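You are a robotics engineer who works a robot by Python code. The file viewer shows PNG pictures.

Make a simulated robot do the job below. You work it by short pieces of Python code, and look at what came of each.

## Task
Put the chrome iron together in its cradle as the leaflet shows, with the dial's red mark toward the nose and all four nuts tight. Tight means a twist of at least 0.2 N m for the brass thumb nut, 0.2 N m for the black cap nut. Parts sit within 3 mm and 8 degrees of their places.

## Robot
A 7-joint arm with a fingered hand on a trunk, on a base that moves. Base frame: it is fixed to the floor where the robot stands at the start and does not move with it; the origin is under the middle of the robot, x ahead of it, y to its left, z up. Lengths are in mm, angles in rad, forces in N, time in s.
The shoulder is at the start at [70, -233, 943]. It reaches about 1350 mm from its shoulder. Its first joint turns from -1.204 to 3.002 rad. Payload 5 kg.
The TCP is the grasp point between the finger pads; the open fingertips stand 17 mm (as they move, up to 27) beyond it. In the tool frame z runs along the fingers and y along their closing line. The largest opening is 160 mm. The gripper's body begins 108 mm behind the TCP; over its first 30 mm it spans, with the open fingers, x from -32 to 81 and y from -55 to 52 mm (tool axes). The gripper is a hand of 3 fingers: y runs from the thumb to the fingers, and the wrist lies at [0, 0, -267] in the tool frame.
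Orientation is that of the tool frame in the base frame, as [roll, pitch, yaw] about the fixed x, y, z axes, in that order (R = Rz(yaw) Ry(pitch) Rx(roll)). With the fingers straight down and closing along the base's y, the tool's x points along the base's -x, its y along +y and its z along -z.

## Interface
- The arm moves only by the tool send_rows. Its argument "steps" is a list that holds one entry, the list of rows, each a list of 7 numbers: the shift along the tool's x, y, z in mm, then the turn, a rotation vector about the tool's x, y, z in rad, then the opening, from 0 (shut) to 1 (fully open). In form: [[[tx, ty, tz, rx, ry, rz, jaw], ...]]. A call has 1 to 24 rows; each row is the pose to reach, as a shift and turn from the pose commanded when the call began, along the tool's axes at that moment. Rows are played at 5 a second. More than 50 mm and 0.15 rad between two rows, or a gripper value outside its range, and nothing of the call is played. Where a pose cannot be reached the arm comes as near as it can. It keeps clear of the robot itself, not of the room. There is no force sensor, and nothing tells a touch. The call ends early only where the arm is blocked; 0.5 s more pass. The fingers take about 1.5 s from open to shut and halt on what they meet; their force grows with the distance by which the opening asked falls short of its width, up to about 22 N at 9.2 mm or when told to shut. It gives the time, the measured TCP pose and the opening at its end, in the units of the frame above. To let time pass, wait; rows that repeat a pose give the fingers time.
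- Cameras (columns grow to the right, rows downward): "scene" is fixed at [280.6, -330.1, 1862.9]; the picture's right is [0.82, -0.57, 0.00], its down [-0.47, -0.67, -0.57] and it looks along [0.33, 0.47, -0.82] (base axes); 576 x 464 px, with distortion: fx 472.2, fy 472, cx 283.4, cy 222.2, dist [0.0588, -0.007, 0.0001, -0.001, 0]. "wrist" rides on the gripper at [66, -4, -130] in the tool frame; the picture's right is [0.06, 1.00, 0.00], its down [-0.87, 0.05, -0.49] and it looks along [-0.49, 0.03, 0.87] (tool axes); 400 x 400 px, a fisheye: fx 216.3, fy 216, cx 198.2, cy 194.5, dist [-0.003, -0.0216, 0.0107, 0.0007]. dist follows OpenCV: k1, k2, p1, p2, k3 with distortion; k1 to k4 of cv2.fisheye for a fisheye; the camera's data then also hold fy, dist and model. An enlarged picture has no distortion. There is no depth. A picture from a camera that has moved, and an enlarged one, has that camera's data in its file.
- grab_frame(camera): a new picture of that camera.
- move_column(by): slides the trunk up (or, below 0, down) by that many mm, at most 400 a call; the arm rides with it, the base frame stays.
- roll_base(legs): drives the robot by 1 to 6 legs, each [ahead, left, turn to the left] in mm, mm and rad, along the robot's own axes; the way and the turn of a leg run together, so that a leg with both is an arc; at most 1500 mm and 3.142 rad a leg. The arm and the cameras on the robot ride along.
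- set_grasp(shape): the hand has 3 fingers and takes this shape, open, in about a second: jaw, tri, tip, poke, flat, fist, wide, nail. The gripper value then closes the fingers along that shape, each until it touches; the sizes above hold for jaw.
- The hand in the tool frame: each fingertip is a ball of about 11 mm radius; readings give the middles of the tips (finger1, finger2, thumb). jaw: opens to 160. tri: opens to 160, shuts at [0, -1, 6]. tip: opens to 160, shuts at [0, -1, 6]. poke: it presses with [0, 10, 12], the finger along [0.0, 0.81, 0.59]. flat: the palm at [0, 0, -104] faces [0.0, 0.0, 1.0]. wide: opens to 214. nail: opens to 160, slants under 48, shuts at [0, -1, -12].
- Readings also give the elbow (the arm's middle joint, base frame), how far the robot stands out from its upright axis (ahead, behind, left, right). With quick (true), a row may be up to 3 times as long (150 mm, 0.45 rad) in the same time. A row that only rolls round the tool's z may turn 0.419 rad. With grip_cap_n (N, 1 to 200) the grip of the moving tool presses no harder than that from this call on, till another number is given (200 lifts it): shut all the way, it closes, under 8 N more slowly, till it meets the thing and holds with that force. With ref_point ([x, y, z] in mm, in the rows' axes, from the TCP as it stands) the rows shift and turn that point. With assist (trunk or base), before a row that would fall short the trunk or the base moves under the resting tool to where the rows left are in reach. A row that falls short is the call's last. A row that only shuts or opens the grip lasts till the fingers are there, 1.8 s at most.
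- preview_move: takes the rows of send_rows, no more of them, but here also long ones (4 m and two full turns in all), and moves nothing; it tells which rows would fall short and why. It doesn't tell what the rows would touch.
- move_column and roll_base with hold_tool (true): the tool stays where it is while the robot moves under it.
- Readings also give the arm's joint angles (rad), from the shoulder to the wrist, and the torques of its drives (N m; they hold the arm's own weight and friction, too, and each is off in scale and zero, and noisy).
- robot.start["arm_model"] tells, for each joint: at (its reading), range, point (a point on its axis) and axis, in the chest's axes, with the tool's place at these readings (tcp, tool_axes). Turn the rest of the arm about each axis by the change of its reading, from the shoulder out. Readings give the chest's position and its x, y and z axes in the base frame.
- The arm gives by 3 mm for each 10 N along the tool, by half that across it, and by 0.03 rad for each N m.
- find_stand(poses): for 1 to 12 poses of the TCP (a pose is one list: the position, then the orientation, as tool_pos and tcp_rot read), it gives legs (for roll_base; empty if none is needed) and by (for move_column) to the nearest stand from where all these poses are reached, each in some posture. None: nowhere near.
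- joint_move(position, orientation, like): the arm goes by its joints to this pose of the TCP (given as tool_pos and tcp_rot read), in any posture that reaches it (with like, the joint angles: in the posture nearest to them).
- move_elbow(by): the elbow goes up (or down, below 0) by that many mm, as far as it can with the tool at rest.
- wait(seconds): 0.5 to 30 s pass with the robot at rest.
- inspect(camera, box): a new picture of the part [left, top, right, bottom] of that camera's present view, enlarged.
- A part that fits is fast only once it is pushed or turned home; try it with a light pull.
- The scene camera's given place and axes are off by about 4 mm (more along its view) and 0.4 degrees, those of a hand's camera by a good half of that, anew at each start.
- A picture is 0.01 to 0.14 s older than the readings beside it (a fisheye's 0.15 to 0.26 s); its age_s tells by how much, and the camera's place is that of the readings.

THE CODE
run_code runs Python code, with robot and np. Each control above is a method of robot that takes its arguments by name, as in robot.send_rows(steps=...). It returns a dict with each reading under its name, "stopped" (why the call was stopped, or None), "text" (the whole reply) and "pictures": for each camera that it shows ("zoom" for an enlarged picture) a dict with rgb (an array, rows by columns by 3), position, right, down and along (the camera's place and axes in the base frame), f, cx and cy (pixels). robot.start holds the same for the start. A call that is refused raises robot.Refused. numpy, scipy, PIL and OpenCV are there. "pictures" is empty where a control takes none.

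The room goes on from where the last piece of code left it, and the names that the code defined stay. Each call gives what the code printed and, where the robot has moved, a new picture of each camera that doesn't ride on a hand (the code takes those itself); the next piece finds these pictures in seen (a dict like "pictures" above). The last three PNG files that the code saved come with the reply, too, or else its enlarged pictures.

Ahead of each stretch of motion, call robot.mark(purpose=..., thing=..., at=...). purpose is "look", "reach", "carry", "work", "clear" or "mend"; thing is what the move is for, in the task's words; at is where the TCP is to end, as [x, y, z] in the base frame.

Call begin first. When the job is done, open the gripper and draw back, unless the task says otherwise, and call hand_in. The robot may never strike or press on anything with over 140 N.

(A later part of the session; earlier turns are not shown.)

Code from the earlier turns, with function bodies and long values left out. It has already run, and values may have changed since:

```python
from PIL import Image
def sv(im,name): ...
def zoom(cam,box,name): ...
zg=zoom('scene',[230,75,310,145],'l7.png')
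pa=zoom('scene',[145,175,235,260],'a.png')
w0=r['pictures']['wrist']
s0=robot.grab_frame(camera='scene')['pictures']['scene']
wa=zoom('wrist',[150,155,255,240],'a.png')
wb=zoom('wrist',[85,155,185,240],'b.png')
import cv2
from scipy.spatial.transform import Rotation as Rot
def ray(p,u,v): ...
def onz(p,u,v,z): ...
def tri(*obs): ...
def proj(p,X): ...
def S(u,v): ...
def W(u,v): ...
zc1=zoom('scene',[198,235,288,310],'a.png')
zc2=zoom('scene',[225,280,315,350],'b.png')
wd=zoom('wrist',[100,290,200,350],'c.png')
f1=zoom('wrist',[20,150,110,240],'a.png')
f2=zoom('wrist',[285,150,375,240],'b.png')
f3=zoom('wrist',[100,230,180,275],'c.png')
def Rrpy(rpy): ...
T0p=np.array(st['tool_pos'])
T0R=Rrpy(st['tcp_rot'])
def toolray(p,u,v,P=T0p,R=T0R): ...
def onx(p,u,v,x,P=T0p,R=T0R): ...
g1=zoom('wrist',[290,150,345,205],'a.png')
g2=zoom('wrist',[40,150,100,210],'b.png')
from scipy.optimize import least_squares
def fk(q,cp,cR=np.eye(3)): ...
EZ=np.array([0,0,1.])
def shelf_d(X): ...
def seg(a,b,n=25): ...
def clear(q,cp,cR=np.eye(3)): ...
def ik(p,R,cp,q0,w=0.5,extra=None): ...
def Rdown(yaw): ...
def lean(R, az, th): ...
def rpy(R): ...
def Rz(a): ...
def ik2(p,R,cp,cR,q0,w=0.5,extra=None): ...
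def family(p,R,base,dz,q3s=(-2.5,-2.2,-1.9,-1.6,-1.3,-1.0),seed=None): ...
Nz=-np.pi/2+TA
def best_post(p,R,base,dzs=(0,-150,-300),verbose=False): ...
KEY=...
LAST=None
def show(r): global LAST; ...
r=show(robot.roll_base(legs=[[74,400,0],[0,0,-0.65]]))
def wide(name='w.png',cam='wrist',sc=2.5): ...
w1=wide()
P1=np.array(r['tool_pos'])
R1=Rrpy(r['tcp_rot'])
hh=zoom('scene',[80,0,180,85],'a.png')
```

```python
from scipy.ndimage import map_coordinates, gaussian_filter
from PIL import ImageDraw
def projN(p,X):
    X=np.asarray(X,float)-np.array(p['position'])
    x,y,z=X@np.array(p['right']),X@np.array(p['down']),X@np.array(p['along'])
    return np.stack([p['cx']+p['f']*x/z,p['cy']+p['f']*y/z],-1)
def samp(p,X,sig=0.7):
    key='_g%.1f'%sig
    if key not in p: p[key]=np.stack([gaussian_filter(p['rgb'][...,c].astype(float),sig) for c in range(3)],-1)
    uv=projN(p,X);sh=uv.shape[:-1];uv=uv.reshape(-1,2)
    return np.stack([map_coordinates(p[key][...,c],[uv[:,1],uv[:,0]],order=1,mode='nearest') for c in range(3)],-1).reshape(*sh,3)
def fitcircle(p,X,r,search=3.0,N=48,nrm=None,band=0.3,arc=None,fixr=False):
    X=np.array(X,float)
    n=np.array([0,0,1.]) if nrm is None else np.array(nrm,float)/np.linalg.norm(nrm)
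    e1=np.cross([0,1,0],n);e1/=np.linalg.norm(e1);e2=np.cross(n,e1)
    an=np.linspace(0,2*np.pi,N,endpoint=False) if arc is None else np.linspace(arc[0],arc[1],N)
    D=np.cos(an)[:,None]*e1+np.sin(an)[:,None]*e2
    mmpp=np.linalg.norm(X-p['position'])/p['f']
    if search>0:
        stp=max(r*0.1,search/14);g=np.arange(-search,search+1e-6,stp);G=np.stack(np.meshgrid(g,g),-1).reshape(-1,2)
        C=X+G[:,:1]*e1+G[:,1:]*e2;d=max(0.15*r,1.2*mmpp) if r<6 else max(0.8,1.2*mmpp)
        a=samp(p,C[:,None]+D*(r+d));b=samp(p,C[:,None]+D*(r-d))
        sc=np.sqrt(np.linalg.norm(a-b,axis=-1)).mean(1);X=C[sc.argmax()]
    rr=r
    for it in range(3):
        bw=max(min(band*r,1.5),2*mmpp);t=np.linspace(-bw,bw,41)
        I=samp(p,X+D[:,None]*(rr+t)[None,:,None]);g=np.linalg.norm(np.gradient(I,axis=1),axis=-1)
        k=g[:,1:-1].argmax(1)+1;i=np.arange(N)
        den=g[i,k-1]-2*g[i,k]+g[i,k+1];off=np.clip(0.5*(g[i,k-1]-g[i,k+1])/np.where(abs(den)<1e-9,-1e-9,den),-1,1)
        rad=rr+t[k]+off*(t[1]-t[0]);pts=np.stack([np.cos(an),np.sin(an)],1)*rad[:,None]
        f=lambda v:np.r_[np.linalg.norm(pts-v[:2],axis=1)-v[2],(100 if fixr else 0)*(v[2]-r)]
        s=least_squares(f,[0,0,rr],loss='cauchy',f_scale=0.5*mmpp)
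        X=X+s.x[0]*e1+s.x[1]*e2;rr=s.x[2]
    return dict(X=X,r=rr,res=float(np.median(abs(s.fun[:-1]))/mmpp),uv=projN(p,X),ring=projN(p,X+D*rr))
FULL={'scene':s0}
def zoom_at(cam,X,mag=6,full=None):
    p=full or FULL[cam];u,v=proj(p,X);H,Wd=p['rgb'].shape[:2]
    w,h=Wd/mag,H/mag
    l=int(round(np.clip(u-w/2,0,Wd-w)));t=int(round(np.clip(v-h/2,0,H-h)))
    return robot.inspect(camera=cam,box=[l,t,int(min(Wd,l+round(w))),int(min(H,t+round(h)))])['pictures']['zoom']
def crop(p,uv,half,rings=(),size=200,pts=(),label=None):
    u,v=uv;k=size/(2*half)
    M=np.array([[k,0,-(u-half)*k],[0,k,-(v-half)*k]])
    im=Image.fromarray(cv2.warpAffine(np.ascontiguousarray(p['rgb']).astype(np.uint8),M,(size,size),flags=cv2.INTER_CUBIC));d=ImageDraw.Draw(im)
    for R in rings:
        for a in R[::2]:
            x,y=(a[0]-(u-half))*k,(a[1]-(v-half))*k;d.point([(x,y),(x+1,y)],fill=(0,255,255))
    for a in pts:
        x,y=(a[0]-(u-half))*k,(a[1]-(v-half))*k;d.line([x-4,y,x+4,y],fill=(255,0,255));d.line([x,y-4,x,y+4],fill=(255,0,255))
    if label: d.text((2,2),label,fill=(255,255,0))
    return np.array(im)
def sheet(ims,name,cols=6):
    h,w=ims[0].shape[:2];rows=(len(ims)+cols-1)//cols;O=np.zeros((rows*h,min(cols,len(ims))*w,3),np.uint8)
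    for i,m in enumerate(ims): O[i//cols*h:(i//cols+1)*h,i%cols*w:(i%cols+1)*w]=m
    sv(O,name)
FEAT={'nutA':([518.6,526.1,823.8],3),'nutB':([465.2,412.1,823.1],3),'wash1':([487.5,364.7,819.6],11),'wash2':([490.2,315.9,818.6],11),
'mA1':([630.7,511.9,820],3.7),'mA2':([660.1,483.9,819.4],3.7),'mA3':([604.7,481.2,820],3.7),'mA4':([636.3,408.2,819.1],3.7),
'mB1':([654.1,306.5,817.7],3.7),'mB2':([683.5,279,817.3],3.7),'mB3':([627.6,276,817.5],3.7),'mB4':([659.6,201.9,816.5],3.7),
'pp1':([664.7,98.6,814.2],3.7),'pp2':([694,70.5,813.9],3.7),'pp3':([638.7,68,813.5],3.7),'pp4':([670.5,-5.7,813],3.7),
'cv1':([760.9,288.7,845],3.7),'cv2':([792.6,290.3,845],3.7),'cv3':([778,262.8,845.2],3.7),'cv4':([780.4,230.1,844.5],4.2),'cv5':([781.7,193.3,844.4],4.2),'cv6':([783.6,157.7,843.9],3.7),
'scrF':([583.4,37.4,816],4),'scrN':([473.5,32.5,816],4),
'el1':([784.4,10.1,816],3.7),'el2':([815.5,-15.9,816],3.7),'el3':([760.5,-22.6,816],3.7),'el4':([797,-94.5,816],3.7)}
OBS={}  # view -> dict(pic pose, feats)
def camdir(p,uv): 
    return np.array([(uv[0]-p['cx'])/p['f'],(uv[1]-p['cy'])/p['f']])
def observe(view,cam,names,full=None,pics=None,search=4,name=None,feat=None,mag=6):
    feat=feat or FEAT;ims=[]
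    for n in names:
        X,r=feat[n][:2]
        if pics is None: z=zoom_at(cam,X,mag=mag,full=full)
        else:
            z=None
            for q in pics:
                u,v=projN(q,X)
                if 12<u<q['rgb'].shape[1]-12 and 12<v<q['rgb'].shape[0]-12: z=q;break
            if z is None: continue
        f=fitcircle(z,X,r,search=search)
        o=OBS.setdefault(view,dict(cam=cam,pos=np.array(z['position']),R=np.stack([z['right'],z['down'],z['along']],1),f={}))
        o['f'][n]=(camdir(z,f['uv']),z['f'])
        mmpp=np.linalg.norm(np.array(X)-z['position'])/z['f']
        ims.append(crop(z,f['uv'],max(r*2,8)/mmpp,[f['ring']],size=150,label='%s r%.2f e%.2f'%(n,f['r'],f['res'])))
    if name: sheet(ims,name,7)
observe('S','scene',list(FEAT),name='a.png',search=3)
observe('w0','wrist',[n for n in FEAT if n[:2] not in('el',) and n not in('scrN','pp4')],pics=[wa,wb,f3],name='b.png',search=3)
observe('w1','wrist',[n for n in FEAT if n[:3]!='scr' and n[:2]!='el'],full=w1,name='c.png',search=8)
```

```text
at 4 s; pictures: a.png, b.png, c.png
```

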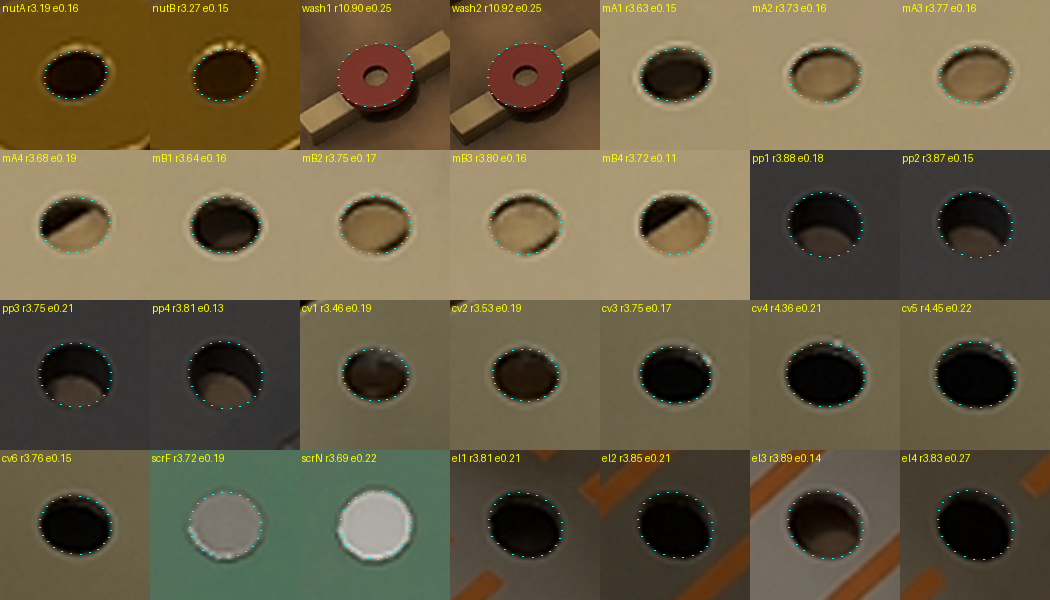

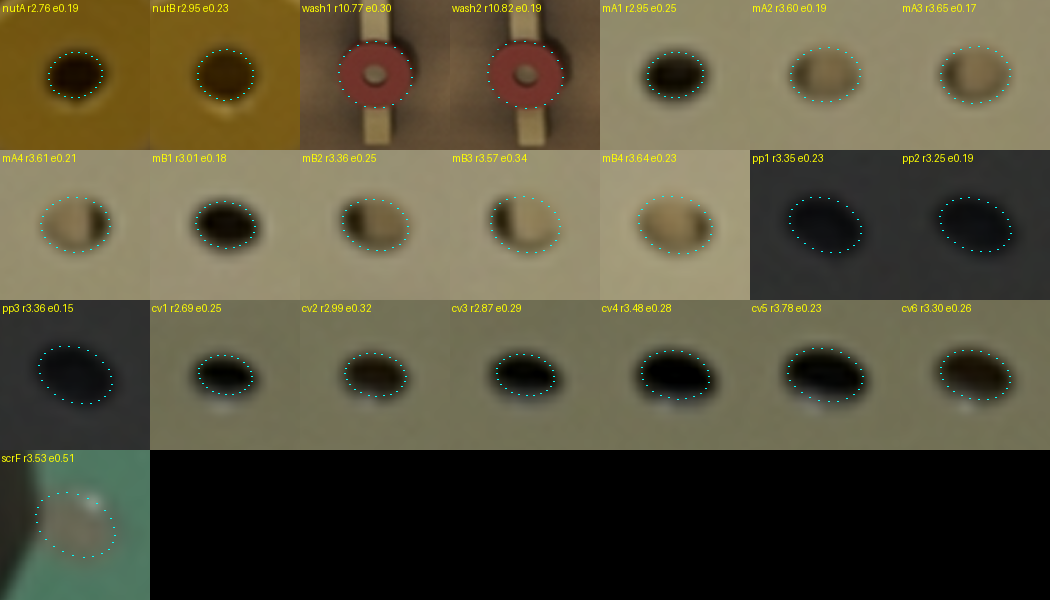

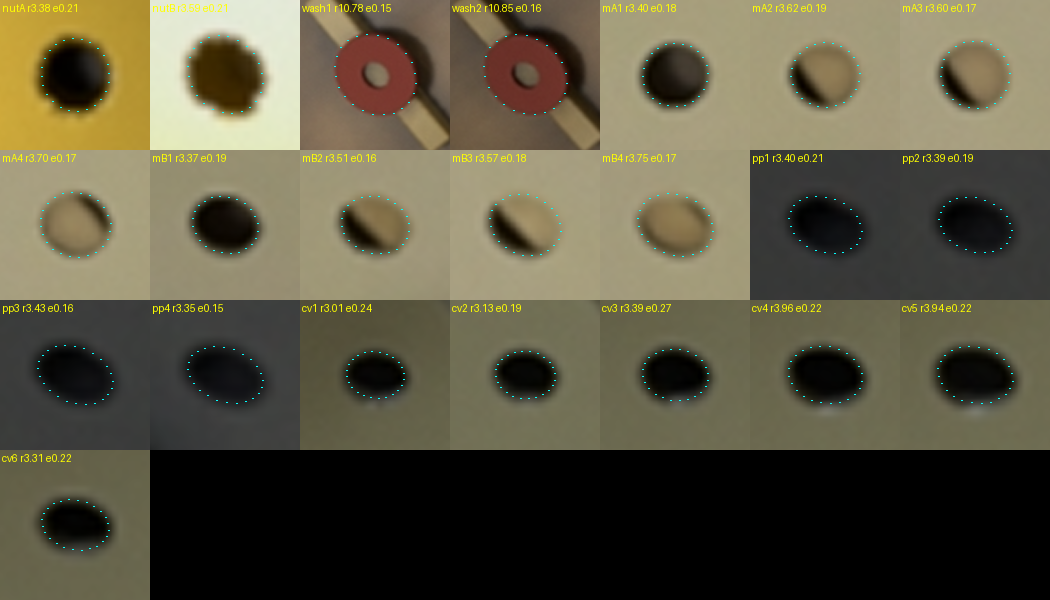

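```python
GROUPS=[['mA1','mA2','mA3','mA4','mB1','mB2','mB3','mB4'],['pp1','pp2','pp3','pp4'],['cv1','cv2','cv3','cv4','cv5','cv6'],['nutA','nutB'],['wash1','wash2'],['scrF','scrN'],['el1','el2','el3','el4']]
CAL=dict(scene=np.zeros(6),wrist=np.zeros(6));VC={};PTS={}
def applyc(pos,R,c): return pos+R@c[:3],R@Rot.from_rotvec(c[3:]).as_matrix()
def bundle(verbose=True,skip=()):
    views=[v for v in OBS if v not in skip];wv=[v for v in views if OBS[v]['cam']=='wrist']
    names=sorted({n for v in views for n in OBS[v]['f']})
    ix={n:i for i,n in enumerate(names)}
    x0=np.r_[CAL['scene'],CAL['wrist'],np.concatenate([VC.get(v,np.zeros(6)) for v in wv]),np.concatenate([PTS.get(n,np.array(FEAT[n][0],float)) for n in names])]
    def unpack(x): return x[:6],x[6:12],{v:x[12+6*i:18+6*i] for i,v in enumerate(wv)},x[12+6*len(wv):].reshape(-1,3)
    def res(x,det=False):
        cs,cw,vc,X=unpack(x);out=[];D={}
        for v in views:
            o=OBS[v]
            pos,R=applyc(o['pos'],o['R'],cs) if o['cam']=='scene' else applyc(*applyc(o['pos'],o['R'],vc[v]),cw)
            ns=list(o['f']);Y=(X[[ix[n] for n in ns]]-pos)@R
            m=np.array([o['f'][n][0] for n in ns]);f=np.array([o['f'][n][1] for n in ns])
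            e=(Y[:,:2]/Y[:,2:]-m)*f[:,None]/(1+(m**2).sum(1))[:,None]**.5
            out.append(e.ravel()/0.4);D[v]=dict(zip(ns,np.linalg.norm(e,axis=1)))
        nr=sum(len(a) for a in out)
        out+= [cs/np.array([3,3,6,.005,.005,.005]),cw/np.array([2,2,2.5,.003,.003,.003])]
        for v in wv: out.append(vc[v]/(np.array([.6,.6,.6,.0015,.0015,.0015])*(3 if v=='w0' else 1)))
        for g in GROUPS:
            g=[n for n in g if n in ix]
            if len(g)>1: z=X[[ix[n] for n in g],2];out.append((z-z.mean())/0.08)
        out.append(((X-np.array([FEAT[n][0] for n in names]))/30).ravel())
        return D if det else np.concatenate(out)
    s=least_squares(res,x0,loss='soft_l1',f_scale=2.5,x_scale='jac')
    cs,cw,vc,X=unpack(s.x);CAL['scene'],CAL['wrist']=cs,cw;VC.update(vc);PTS.update(dict(zip(names,X)))
    if verbose:
        print('scene',cs[:3],np.degrees(cs[3:]),'wrist',cw[:3],np.degrees(cw[3:]))
        for v,d in res(s.x,True).items():
            print(v,'rms px %.2f'%np.sqrt(np.mean(np.square(list(d.values())))),'worst',[(n,round(float(d[n]),1)) for n in sorted(d,key=d.get)[-3:]],(vc[v][:3],np.degrees(vc[v][3:])) if v in vc else '')
        cov=np.linalg.inv(s.jac.T@s.jac);sd=np.sqrt(np.diag(cov));print('sd wrist',sd[6:9],np.degrees(sd[9:12]),'sd pt',sd[-3:])
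del OBS['w0']['f']['scrF']
bundle()
for n in PTS: print(n,PTS[n])
```

```text
scene [-2.25  2.49  1.59] [0.02 0.36 0.26] wrist [ 0.08  1.29 -0.87] [-0.01  0.13 -0.26]
S rms px 0.14 worst [('mB2', 0.2), ('mA2', 0.3), ('cv3', 0.3)] 
w0 rms px 0.17 worst [('pp1', 0.2), ('wash1', 0.3), ('wash2', 0.3)] (array([ 0.34,  1.88, -1.07]), array([ 0.05, -0.23,  0.46]))
w1 rms px 0.20 worst [('mB4', 0.3), ('mB2', 0.3), ('cv3', 0.5)] (array([-0.03, -0.08,  0.07]), array([-0.01,  0.06, -0.11]))
sd wrist [1.78 1.82 2.19] [0.12 0.12 0.15] sd pt [2.08 1.74 3.17]
cv1 [766.29 285.54 842.11]
cv2 [798.28 286.88 842.12]
cv3 [783.53 259.4  842.11]
cv4 [784.76 226.58 842.12]
cv5 [786.28 189.92 842.11]
cv6 [787.79 154.09 842.12]
el1 [786.27   5.3  815.44]
el2 [817.27 -20.97 815.44]
el3 [762.08 -27.36 815.44]
el4 [798.31 -99.14 815.44]
mA1 [638.35 511.92 814.04]
mA2 [667.54 483.28 814.04]
mA3 [611.85 481.07 814.05]
mA4 [642.66 406.48 814.05]
mB1 [659.35 303.72 814.05]
mB2 [688.58 275.16 814.03]
mB3 [632.9  272.86 814.04]
mB4 [663.77 198.45 814.04]
nutA [525.6  527.42 816.83]
nutB [470.73 412.   816.83]
pp1 [667.9   94.97 812.4 ]
pp2 [696.98  66.34 812.39]
pp3 [641.41  64.31 812.41]
pp4 [672.24 -10.1  812.4 ]
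scrF [586.13  34.5  815.82]
scrN [477.03  30.13 815.82]
wash1 [492.87 363.72 815.24]
wash2 [494.88 313.95 815.23]
at 4 s; pictures: none, as the robot has not moved
```

```python
def cal(p,view=None,cam=None):
    q={k:v for k,v in p.items() if k!='raw'};raw=p.get('raw') or (np.array(p['position'],float),np.stack([p['right'],p['down'],p['along']],1))
    pos,R=raw
    U,_,Vt=np.linalg.svd(R);R=U@Vt
    if cam is None: cam='scene' if pos[2]>1800 else 'wrist'
    if cam=='scene': pos,R=applyc(pos,R,CAL['scene'])
    else: pos,R=applyc(*applyc(pos,R,VC.get(view,np.zeros(6))),CAL['wrist'])
    q.update(position=pos,right=R[:,0],down=R[:,1],along=R[:,2],raw=raw);return q
def up(p,name,k=2,grid=None,marks=()):
    im=Image.fromarray(p['rgb']).resize((p['rgb'].shape[1]*k,p['rgb'].shape[0]*k),Image.BICUBIC);d=ImageDraw.Draw(im)
    for X in marks:
        u,v=(proj(p,X)+.5)*k-.5;d.line([u-5,v,u+5,v],fill=(255,0,255));d.line([u,v-5,u,v+5],fill=(255,0,255))
    im.save(name)
def U(p,u,v,k=2): return (p,(u+.5)/k-.5,(v+.5)/k-.5)
so1=zoom_at('wrist',[765,495,860],full=w1);so2=zoom_at('wrist',[770,390,860],full=w1)
so3=zoom_at('scene',[767,440,850])
up(so1,'a.png');up(so2,'b.png');up(so3,'c.png')
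```

```text
at 4 s; pictures: a.png, b.png, c.png
```

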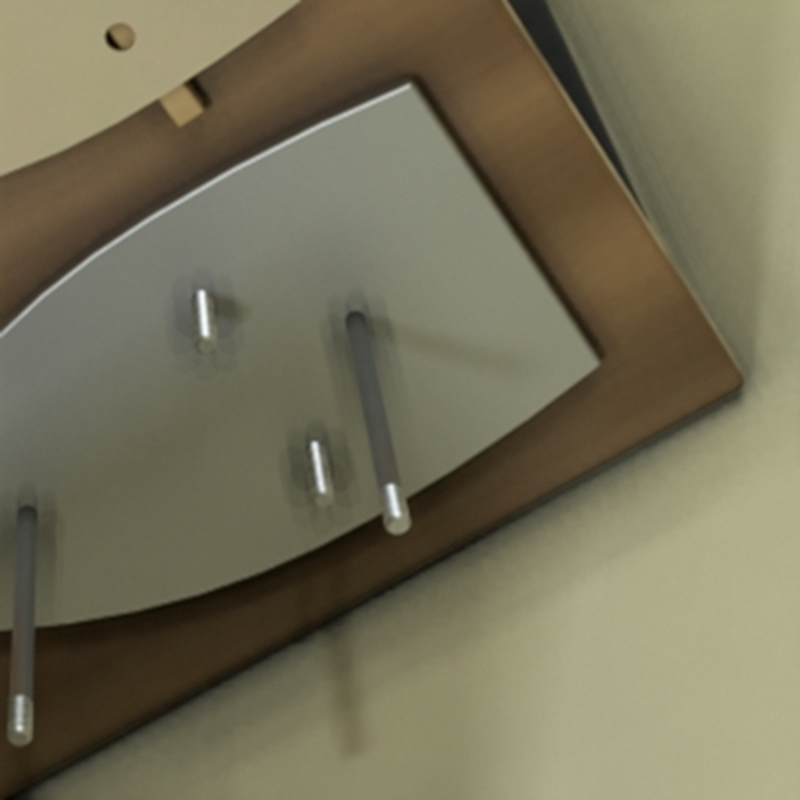

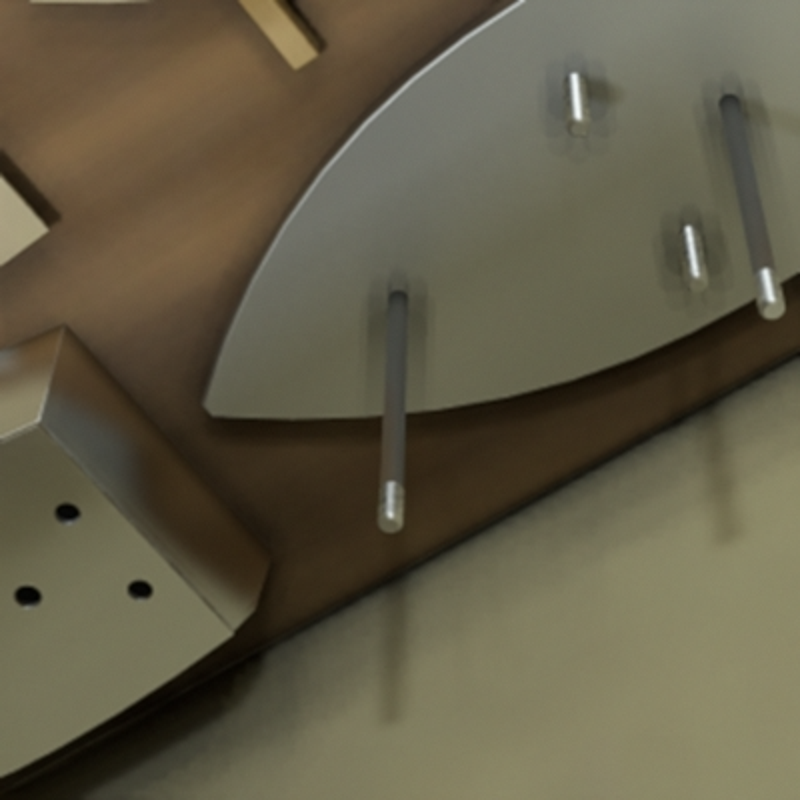

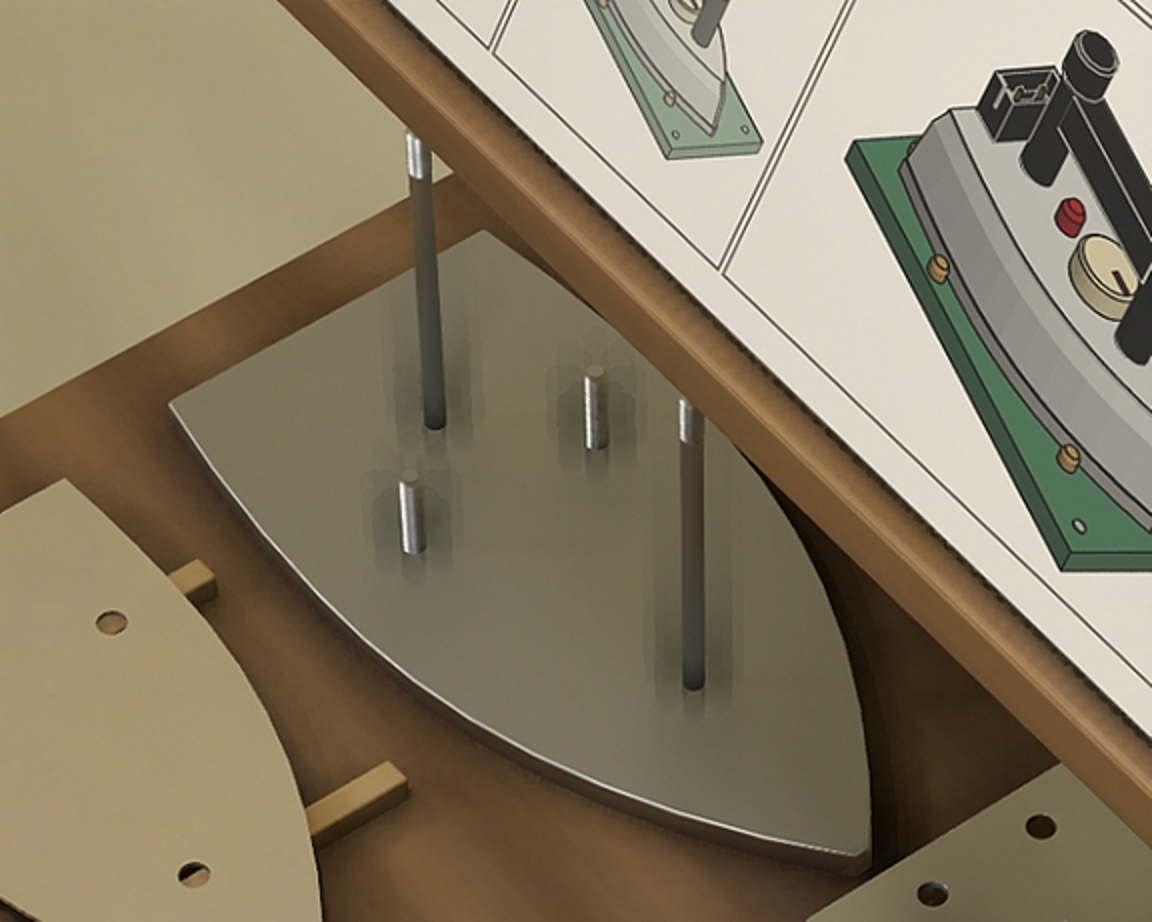

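```python
A_,B_,C_=cal(so1,'w1'),cal(so2,'w1'),cal(so3)
print('rod1 base',tri(U(A_,356,320),U(C_,435,422)))
print('rod2 base',tri(U(B_,398,298),U(C_,694,682)))
print('stud N base',tri(U(A_,203,297),U(C_,414,546)),'top',tri(U(A_,206,345),U(C_,409,475)))
print('stud F base',tri(U(A_,316,446),U(C_,597,441)),'top',tri(U(A_,323,498),U(C_,595,371)))
print('heel N',tri(U(A_,411,84),U(C_,169,405)),'heel F',tri(U(A_,602,362),U(C_,484,231)),'nose',tri(U(B_,206,410),U(C_,860,853)))
def vheight(p,u,v,xy):
    o,d=ray(p,u,v);t=((np.array(xy)-o[:2])@d[:2])/(d[:2]@d[:2]);X=o+t*d;return X
b1=tri(U(A_,356,320),U(C_,435,422))[0];b2=tri(U(B_,398,298),U(C_,694,682))[0]
print('rod1 top',vheight(*U(A_,398,525),b1[:2]),'rod2 top',vheight(*U(B_,390,524),b2[:2]))
print('nose bottom',vheight(*U(C_,860,874),tri(U(B_,206,410),U(C_,860,853))[0][:2]))
c1,c2,cwb=cal(zc1),cal(zc2),cal(wb,'w0')
PEG={}
for n,a,b in [('HF',(c1,255,93),(cwb,261,209)),('HN',(c1,137,168),(cwb,254,149)),('SF',(c1,415,164),(cwb,186.5,239.5)),('SN',(c1,163,330),(cwb,164,111)),('NF',(c2,377,133),(cwb,52,214)),('NN',(c2,213,249),(cwb,32,135))]:
    PEG[n]=tri(a,b)[0];print(n,tri(a,b))
print('table corner',tri((cal(pa),42,135),(cal(wa,'w0'),364,86)))
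print('shelf',tri((cal(zg),14,202),(cal(wd,'w0'),366,127)),tri((cal(zg),17,232),(cal(wd,'w0'),366,110)))
sh1=zoom('wrist',[130,230,230,330],'a.png');up(sh1,'a.png')
pg1=zoom_at('wrist',[540,230,820],full=w1);up(pg1,'b.png')
```

```text
rod1 base (array([767.86, 493.67, 812.59]), [0.21, 0.21])
rod2 base (array([772.11, 388.14, 812.51]), [0.03, 0.03])
stud N base (array([741.15, 463.08, 812.08]), [0.1, 0.1]) top (array([741.02, 462.68, 838.37]), [0.03, 0.03])
stud F base (array([796.74, 465.59, 811.85]), [0.42, 0.42]) top (array([796.7 , 465.09, 837.8 ]), [0.16, 0.16])
heel N (array([717.64, 537.61, 811.31]), [0.27, 0.27]) heel F (array([814.96, 542.46, 810.61]), [0.1, 0.1]) nose (array([774.13, 323.07, 812.7 ]), [0.11, 0.11])
rod1 top [767.82 493.56 913.42] rod2 top [772.11 388.14 913.15]
nose bottom [774.18 323.03 804.56]
HF (array([552.63, 254.5 , 819.66]), [0.55, 0.55])
HN (array([493.85, 252.09, 819.5 ]), [0.64, 0.64])
SF (array([587.46, 186.4 , 821.61]), [0.47, 0.47])
SN (array([463.27, 181.43, 820.99]), [0.01, 0.01])
NF (array([568.03,  71.2 , 821.42]), [0.02, 0.02])
NN (array([492.25,  68.65, 819.83]), [0.13, 0.13])
table corner (array([431.65, 554.7 , 801.85]), [0.53, 0.53])
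shelf (array([ 652.42,  404.35, 1140.26]), [0.14, 0.14]) (array([ 651.93,  403.69, 1128.38]), [0.3, 0.3])
at 4 s; pictures: a.png, b.png
```

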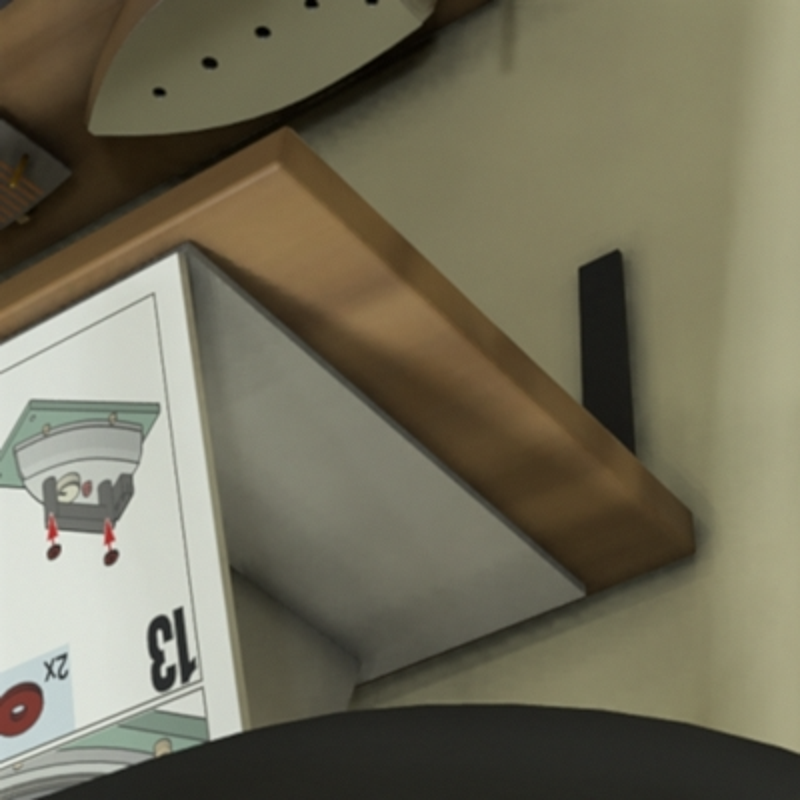

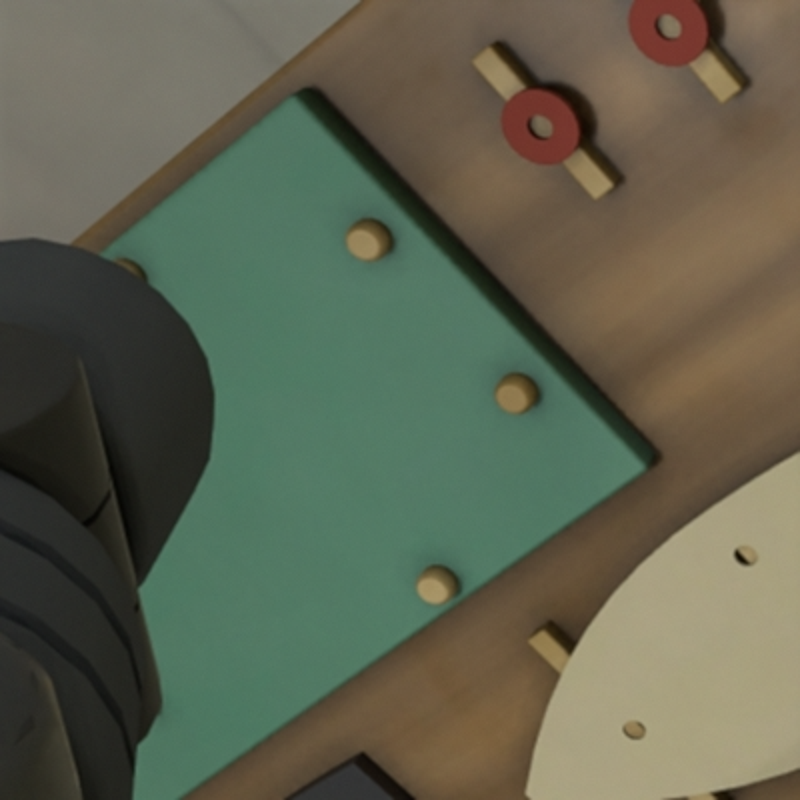

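```python
TA=np.radians(2.3);EX=np.array([np.cos(TA),np.sin(TA),0]);EY=np.array([-np.sin(TA),np.cos(TA),0]);SH0=np.array([652,404.3,1125.]);Nz=-np.pi/2+TA
ims=[];PC={}
for n,X in PEG.items():
    X=X.copy();X[2]=821.5;ob=[]
    for cam,view,full in (('scene','S',None),('wrist','w1',w1)):
        if cam=='wrist' and n in('SN','NN','NF'): continue
        z=cal(zoom_at(cam,X,full=full),view)
        f=fitcircle(z,X,3.5,search=1.5,band=0.2);ob.append((z,*f['uv']))
        ims.append(crop(z,f['uv'],9/(np.linalg.norm(X-z['position'])/z['f']),[f['ring']],label='%s r%.2f'%(n,f['r'])))
    PC[n]=ob
    print(n,tri(*ob) if len(ob)>1 else None,onz(*ob[0],821.5))
sheet(ims,'a.png',5)
def edgescan(p,X0,D,lo,hi,n=121):
    t=np.linspace(lo,hi,n);I=samp(p,X0+t[:,None]*D);g=np.linalg.norm(np.gradient(I,axis=0),axis=1);k=g[1:-1].argmax()+1
    den=g[k-1]-2*g[k]+g[k+1];return t[k]+(t[1]-t[0])*0.5*(g[k-1]-g[k+1])/(den if den else -1)
ua=(b2-b1);ua[2]=0;print(np.linalg.norm(ua));ua/=np.linalg.norm(ua);va=np.cross(EZ,ua)
o=b1.copy();o[2]=812.3
for u in (-44,-30,0,10,17,25,50,80,110,125,132,140,160):
    w0_=np.interp(u,[-46,17,80,132,170],[48.7,56,48,28,3]);row=[]
    for p in (A_,B_):
        for sg in (-1,1):
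            uv=projN(p,o+u*ua+sg*w0_*va)
            row.append(round(float(edgescan(p,o+u*ua,sg*va,w0_-4,w0_+4)),1) if (uv>8).all() and (uv<392).all() else None)
    print(u,row)
print('heel',[round(float(edgescan(A_,o+v*va,-ua,43,50)),1) for v in (-30,0,30)])
```

```text
HF (array([551.59, 253.48, 823.37]), [0.12, 0.12]) [552.21 254.53 821.5 ]
HN (array([492.96, 251.05, 823.41]), [0.08, 0.08]) [493.43 252.11 821.5 ]
SF (array([587.04, 186.1 , 823.15]), [0.2, 0.2]) [587.74 186.93 821.5 ]
SN None [463.5  181.95 821.5 ]
NF None [568.39  71.73 821.5 ]
NN None [492.3   68.64 821.5 ]
105.61285320335844
-44 [49.4, 48.6, None, None]
-30 [51.5, 50.8, None, None]
0 [54.7, 54.2, None, None]
10 [55.1, 54.8, None, None]
17 [55.3, 55.3, None, None]
25 [55.4, 59.0, None, 59.0]
50 [54.6, 54.2, 54.6, 54.3]
80 [None, 49.6, 49.8, 49.6]
110 [None, 39.4, 39.7, 39.4]
125 [None, 33.1, 32.7, 32.4]
132 [None, None, 28.9, 28.6]
140 [None, None, 24.3, 23.9]
160 [None, None, 10.6, 10.1]
heel [46.6, 46.7, 46.7]
at 4 s; pictures: a.png
```

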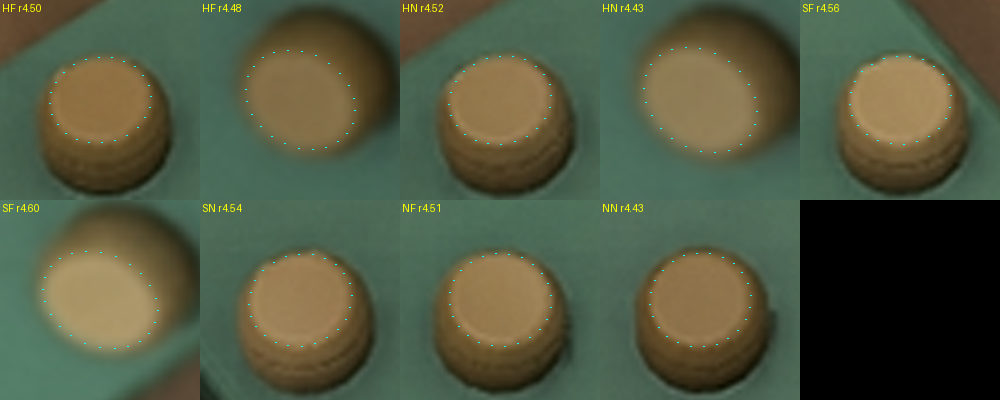

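```python
PG={n:onz(*PC[n][0],823.3) for n in PC}
hm=(PG['HF']+PG['HN'])/2;sm=(PG['SF']+PG['SN'])/2;nm=(PG['NF']+PG['NN'])/2
UC=nm-hm;UC[2]=0;UC/=np.linalg.norm(UC);VCc=np.cross(EZ,UC)
print('axis deg',np.degrees(np.arctan2(UC[1],UC[0])))
for n in PG: print(n,((PG[n]-hm)@UC).round(2),((PG[n]-hm)@VCc).round(2))
SEAT=hm+53.7*UC;SEAT[2]=823.6;print('seat rod1',SEAT)
chh=cal(hh);cw1=cal(w1,'w1')
# hand-fixed views: use the w1 pose for the start pictures too
def handpic(p): 
    q=dict(p);q.update({k:cw1[k] for k in('position','right','down','along')});return q
for nme,a,b,x0 in [('thumb PIP',(handpic(f1),165,232),(270,210),0),('thumb DIP',(handpic(g2),180,183),(284,327),0)]:
    best=min(((np.linalg.norm((onx(*a,x0+h,P1,R1)-onx(chh,*b,x0-h,P1,R1))[1:]),h) for h in np.arange(5,25,.25)))
    h=best[1];print(nme,best,onx(*a,x0+h,P1,R1),onx(chh,*b,x0-h,P1,R1))
for h in (12,14,16):
    print(h,'f DIP',onx(handpic(g1),274,179,15+h,P1,R1),onx(chh,331,55,15-h,P1,R1),onx(chh,407,55,-15-h,P1,R1),'PIP',onx(handpic(f2),241,222,15+h+2,P1,R1))
tips=np.array([[15,90.5,6.5],[-15,90.5,6.5],[0,-92,5]])
up(chh,'a.png',marks=[P1+R1@t for t in tips])
def ring3(c,r,p):
    d=c-p['position'];d/=np.linalg.norm(d);e1=np.cross(d,[0.3,0.2,1]);e1/=np.linalg.norm(e1);e2=np.cross(d,e1)
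    return [c+r*(np.cos(a)*e1+np.sin(a)*e2) for a in np.linspace(0,2*np.pi,16,endpoint=False)]
up(handpic(g1),'b.png',marks=ring3(P1+R1@tips[0],11,cw1)+ring3(P1+R1@tips[1],11,cw1))
up(handpic(g2),'c.png',marks=ring3(P1+R1@tips[2],11,cw1))
```

```text
axis deg -87.64704861275906
HF -0.01 29.36
HN 0.01 -29.36
SF 68.88 62.03
SN 68.76 -62.09
NF 182.99 38.01
NN 182.95 -38.01
seat rod1 [524.6  198.66 823.6 ]
thumb PIP (np.float64(7.9646026040466955), np.float64(17.25)) [ 17.25 -68.06 -62.98] [-17.25 -69.05 -55.08]
thumb DIP (np.float64(10.04794102847713), np.float64(14.75)) [ 14.75 -82.74 -26.55] [-14.75 -81.95 -16.54]
12 f DIP [ 27.    81.56 -24.51] [  3.    95.64 -11.87] [-27.    96.86 -11.6 ] PIP [ 29.    65.91 -63.92]
14 f DIP [ 29.    77.22 -30.  ] [  1.    89.72 -15.51] [-29.    90.34 -15.62] PIP [ 31.    62.18 -67.57]
16 f DIP [ 31.    72.87 -35.48] [ -1.    83.81 -19.16] [-31.    83.81 -19.64] PIP [ 33.    58.44 -71.23]
at 4 s; pictures: a.png, b.png, c.png
```

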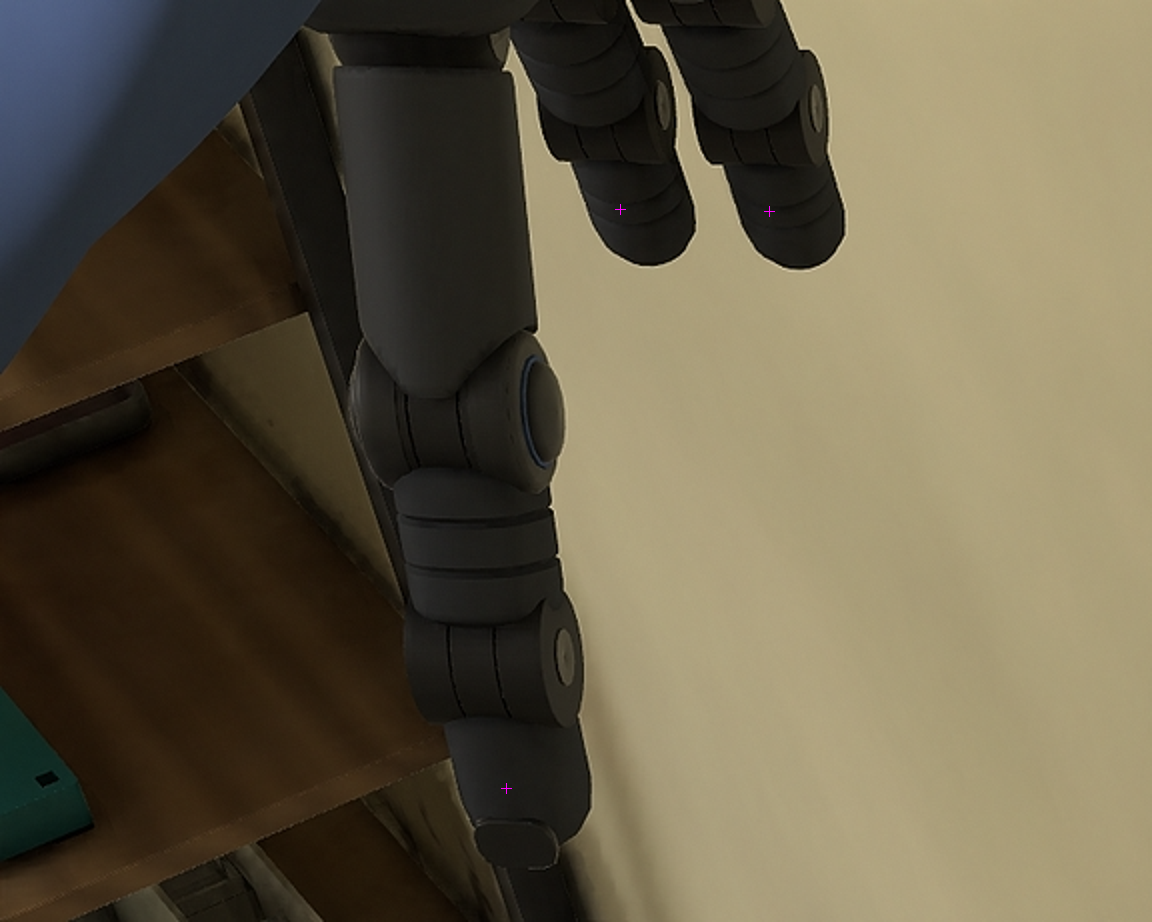

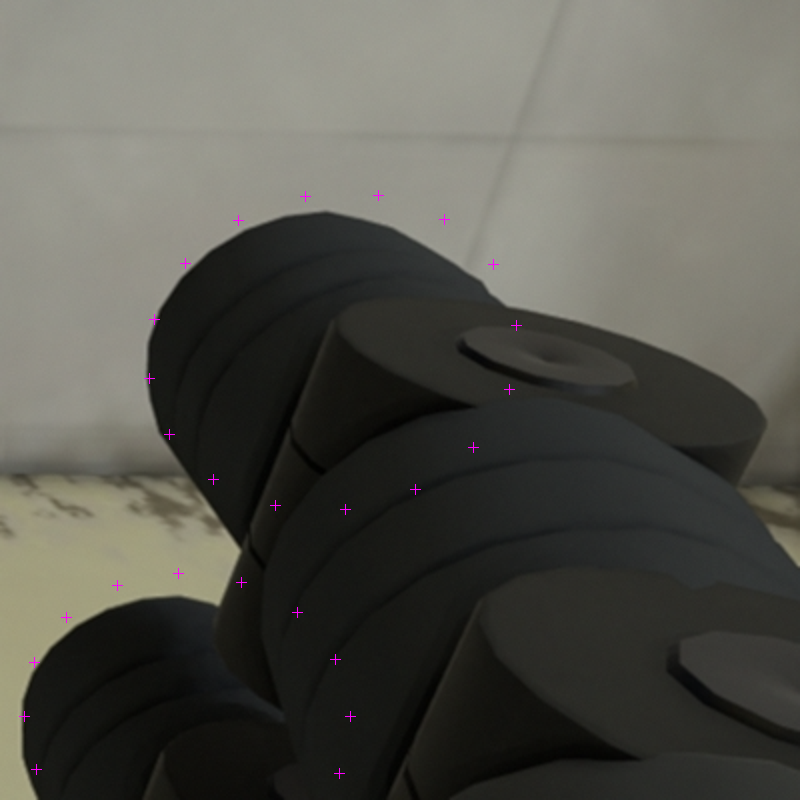

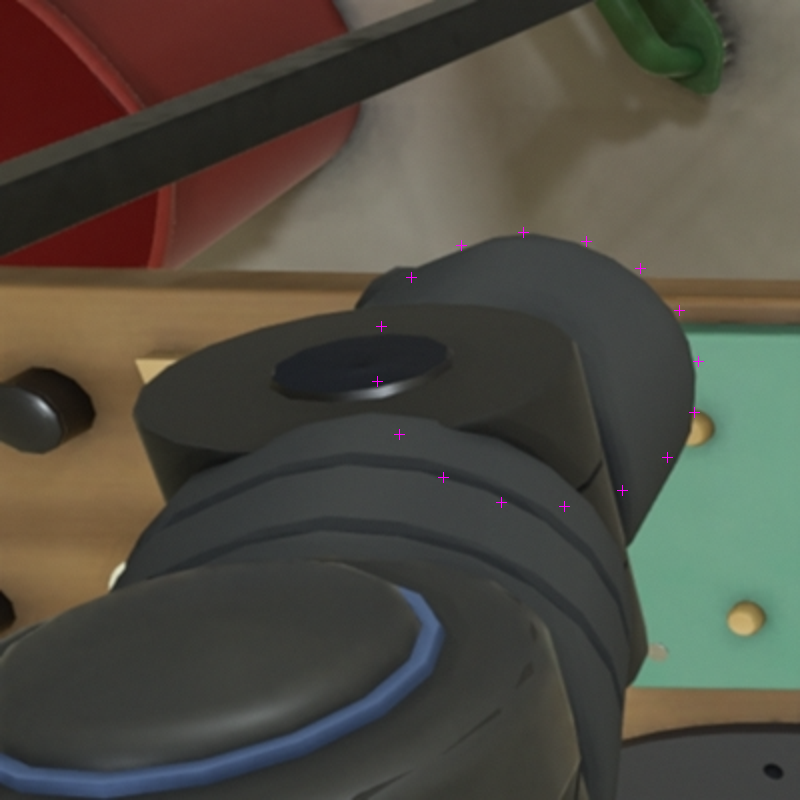

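```python
from scipy.spatial.transform import Slerp
from scipy.ndimage import uniform_filter1d
CMD={}
def meas(r=None):
    r=r or LAST;return np.array(r['tool_pos'],float),Rrpy(r['tcp_rot'])
def sync(r=None): CMD['p'],CMD['R']=meas(r)
CMD['jaw']=1.0
def plan(wps,v=40,w=0.135,blend=20,ease=True,vend=None):
    """wps: list of (p,R,jaw[,v]); None keeps the previous value. gives list of (p,R,jaw)"""
    P=[CMD['p']];Rs=[CMD['R']];J=[CMD['jaw']];V=[]
    for a in wps:
        P.append(P[-1] if a[0] is None else np.array(a[0],float));Rs.append(Rs[-1] if a[1] is None else a[1]);J.append(J[-1] if len(a)<3 or a[2] is None else a[2]);V.append(a[3] if len(a)>3 else v)
    T=[0]
    for i in range(len(V)):
        an=np.linalg.norm(Rot.from_matrix(Rs[i].T@Rs[i+1]).as_rotvec())
        T.append(T[-1]+max(np.linalg.norm(P[i+1]-P[i])/V[i],an/w,abs(J[i+1]-J[i])/0.14,0.3))
    T=np.array(T);sm=1.4 if ease else 0.01
    n=max(1,int(np.ceil(T[-1]+sm*0.7)));K=20
    tt=np.linspace(0,n,n*K+1);ts=np.clip((tt-sm*0.35)*T[-1]/max(n-sm*0.7,1e-6),0,T[-1])
    pp=np.stack([np.interp(ts,T,np.array(P)[:,c]) for c in range(3)],1);jj=np.interp(ts,T,J)
    qq=Slerp(T,Rot.from_matrix(np.array(Rs)))(ts).as_quat()
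    for i in range(1,len(qq)):
        if qq[i]@qq[i-1]<0: qq[i]*=-1
    k=max(1,int(sm*0.7*K))|1
    pp=uniform_filter1d(pp,k,axis=0,mode='nearest');qq=uniform_filter1d(qq,k,axis=0,mode='nearest')
    out=[(pp[i*K],Rot.from_quat(qq[i*K]).as_matrix(),float(jj[i*K])) for i in range(1,n+1)]
    out[-1]=(P[-1],Rs[-1],J[-1]);return out
def torows(poses,p0=None,R0=None):
    p0=CMD['p'] if p0 is None else p0;R0=CMD['R'] if R0 is None else R0
    return [[*map(float,R0.T@(p-p0)),*map(float,Rot.from_matrix(R0.T@R).as_rotvec()),float(np.clip(j,0,1))] for p,R,j in poses]
def play(poses,quiet=False,**kw):
    global LAST
    nch=int(np.ceil(len(poses)/24));sz=int(np.ceil(len(poses)/nch))
    for i in range(0,len(poses),sz):
        ch=poses[i:i+sz];r=robot.send_rows(steps=[torows(ch)],**kw);LAST=r
        CMD['p'],CMD['R'],CMD['jaw']=np.array(ch[-1][0]),ch[-1][1],ch[-1][2]
        p,R=meas(r);err=p-CMD['p'];ea=Rot.from_matrix(R@CMD['R'].T).as_rotvec()
        if r['stopped'] or np.linalg.norm(err)>12:
            print('!!',r['text']);show(r);print('err',err);return r
    if not quiet: show(r);print('  err',err,np.degrees(ea))
    return r
def go(wps,v=40,w=0.135,quiet=False,**kw): return play(plan(wps,v,w),quiet=quiet,**kw)
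def pv(poses):
    st_=max(1,int(np.ceil(len(poses)/24)));ps=poses[::-1][::st_][::-1]
    r=robot.preview_move(steps=[torows(ps)]);print('preview:',r['text'][:600]);return r
def simpath(poses,dz=0,every=3):
    q=np.array(LAST['joint angles']);cp=np.array(LAST['chest position'])+[0,0,dz];cR=np.array(LAST['chest axes']).T
    for i,(p,R,j) in enumerate(poses):
        q,e=ik2(p,R,cp,cR,q,w=3.0)
        if i%every==0 or i==len(poses)-1:
            c=clear(q,cp,cR);print(i,p.round(),q,'e%.1f'%e,float(c['fore']),float(c['link']),float(c['hand']),c['elbow'])
r=show(robot.move_column(by=-270));sync()
THS=np.radians(48)
azs=np.arctan2(va[1],va[0]);print('az',np.degrees(azs))
RS=lean(Rdown(azs),azs+np.pi,THS)
cross=(b1+b2)/2;cross[2]=878
GS=cross+13*RS[:,2]+0.5*RS[:,1]
pre=GS-85*RS[:,2]
print(GS,pre)
mid=(CMD['p']+pre)/2+[0,0,15]
ps=plan([(mid,lean(Rdown(np.radians(73)),azs+np.pi,THS/2),0.93),(pre,RS,0.87)])
print(len(ps));simpath(ps);pv(ps)
w2=wide()
```

```text
t 7.9 pos [529.1, 559.8, 990.0] rot [-3.141, -0.002, 2.508] open 159.9 stopped None
  q [ 2.96 -0.25 -1.95  1.24  1.18  1.65 -2.33] elbow [188.8, 240.9, 1198.0] base [77.7, 393.2, -0.637] chest z 674.7 shelf: 163.0 163.0 199.0
az 2.310178771094646
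[779.66 440.8  869.3 ] [716.54 438.25 926.18]
21
0 [534. 557. 989.] [ 2.96 -0.27 -1.98  1.22  1.33  1.64 -2.14] e0.1 152.0 152.0 193.0 [ 195.  246. 1196.]
3 [562. 538. 984.] [ 2.96 -0.3  -2.07  1.14  1.46  1.59 -1.74] e27.9 139.0 139.0 161.0 [ 206.  258. 1190.]
6 [590. 520. 979.] [ 2.96 -0.33 -2.15  1.08  1.46  1.58 -1.43] e57.9 133.0 133.0 135.0 [ 216.  269. 1183.]
9 [618. 502. 974.] [ 2.96 -0.38 -2.22  1.    1.46  1.59 -1.1 ] e82.3 125.0 125.0 118.0 [ 229.  286. 1174.]
12 [646. 484. 961.] [ 2.96 -0.39 -2.36  0.97  1.46  1.46 -0.85] e113.0 102.0 102.0 84.0 [ 234.  288. 1171.]
15 [674. 466. 947.] [ 2.96 -0.39 -2.48  1.03  1.23  1.27 -0.84] e145.8 82.0 70.0 42.0 [ 235.  283. 1172.]
18 [702. 447. 933.] [ 2.96 -0.02 -1.8   1.77 -0.63  0.48 -1.71] e0.1 226.0 139.0 104.0 [ 116.  140. 1225.]
20 [717. 438. 926.] [ 2.94 -0.03 -1.79  1.79 -0.68  0.39 -1.53] e0.0 223.0 138.0 108.0 [ 125.  140. 1223.]
preview: would fall short: row 2, 3, 4, 5, 6, 7, 8, 9, 10, 11, 12, 13, 14, 15, 16, 17, 18, 19, 20, 21 (row 2: the arm would meet the robot's body; short by 8.0 mm and 0.105 rad; another posture of the arm reaches the last pose; with assist the robot looks for a place from which the rows are in reach)
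fingertips at the last pose, as now bent (base frame): [[734.0, 349.0, 933.0], [714.0, 348.0, 911.0], [716.0, 530.0, 923.0]]
at 8 s; pictures: scene, w.png
```

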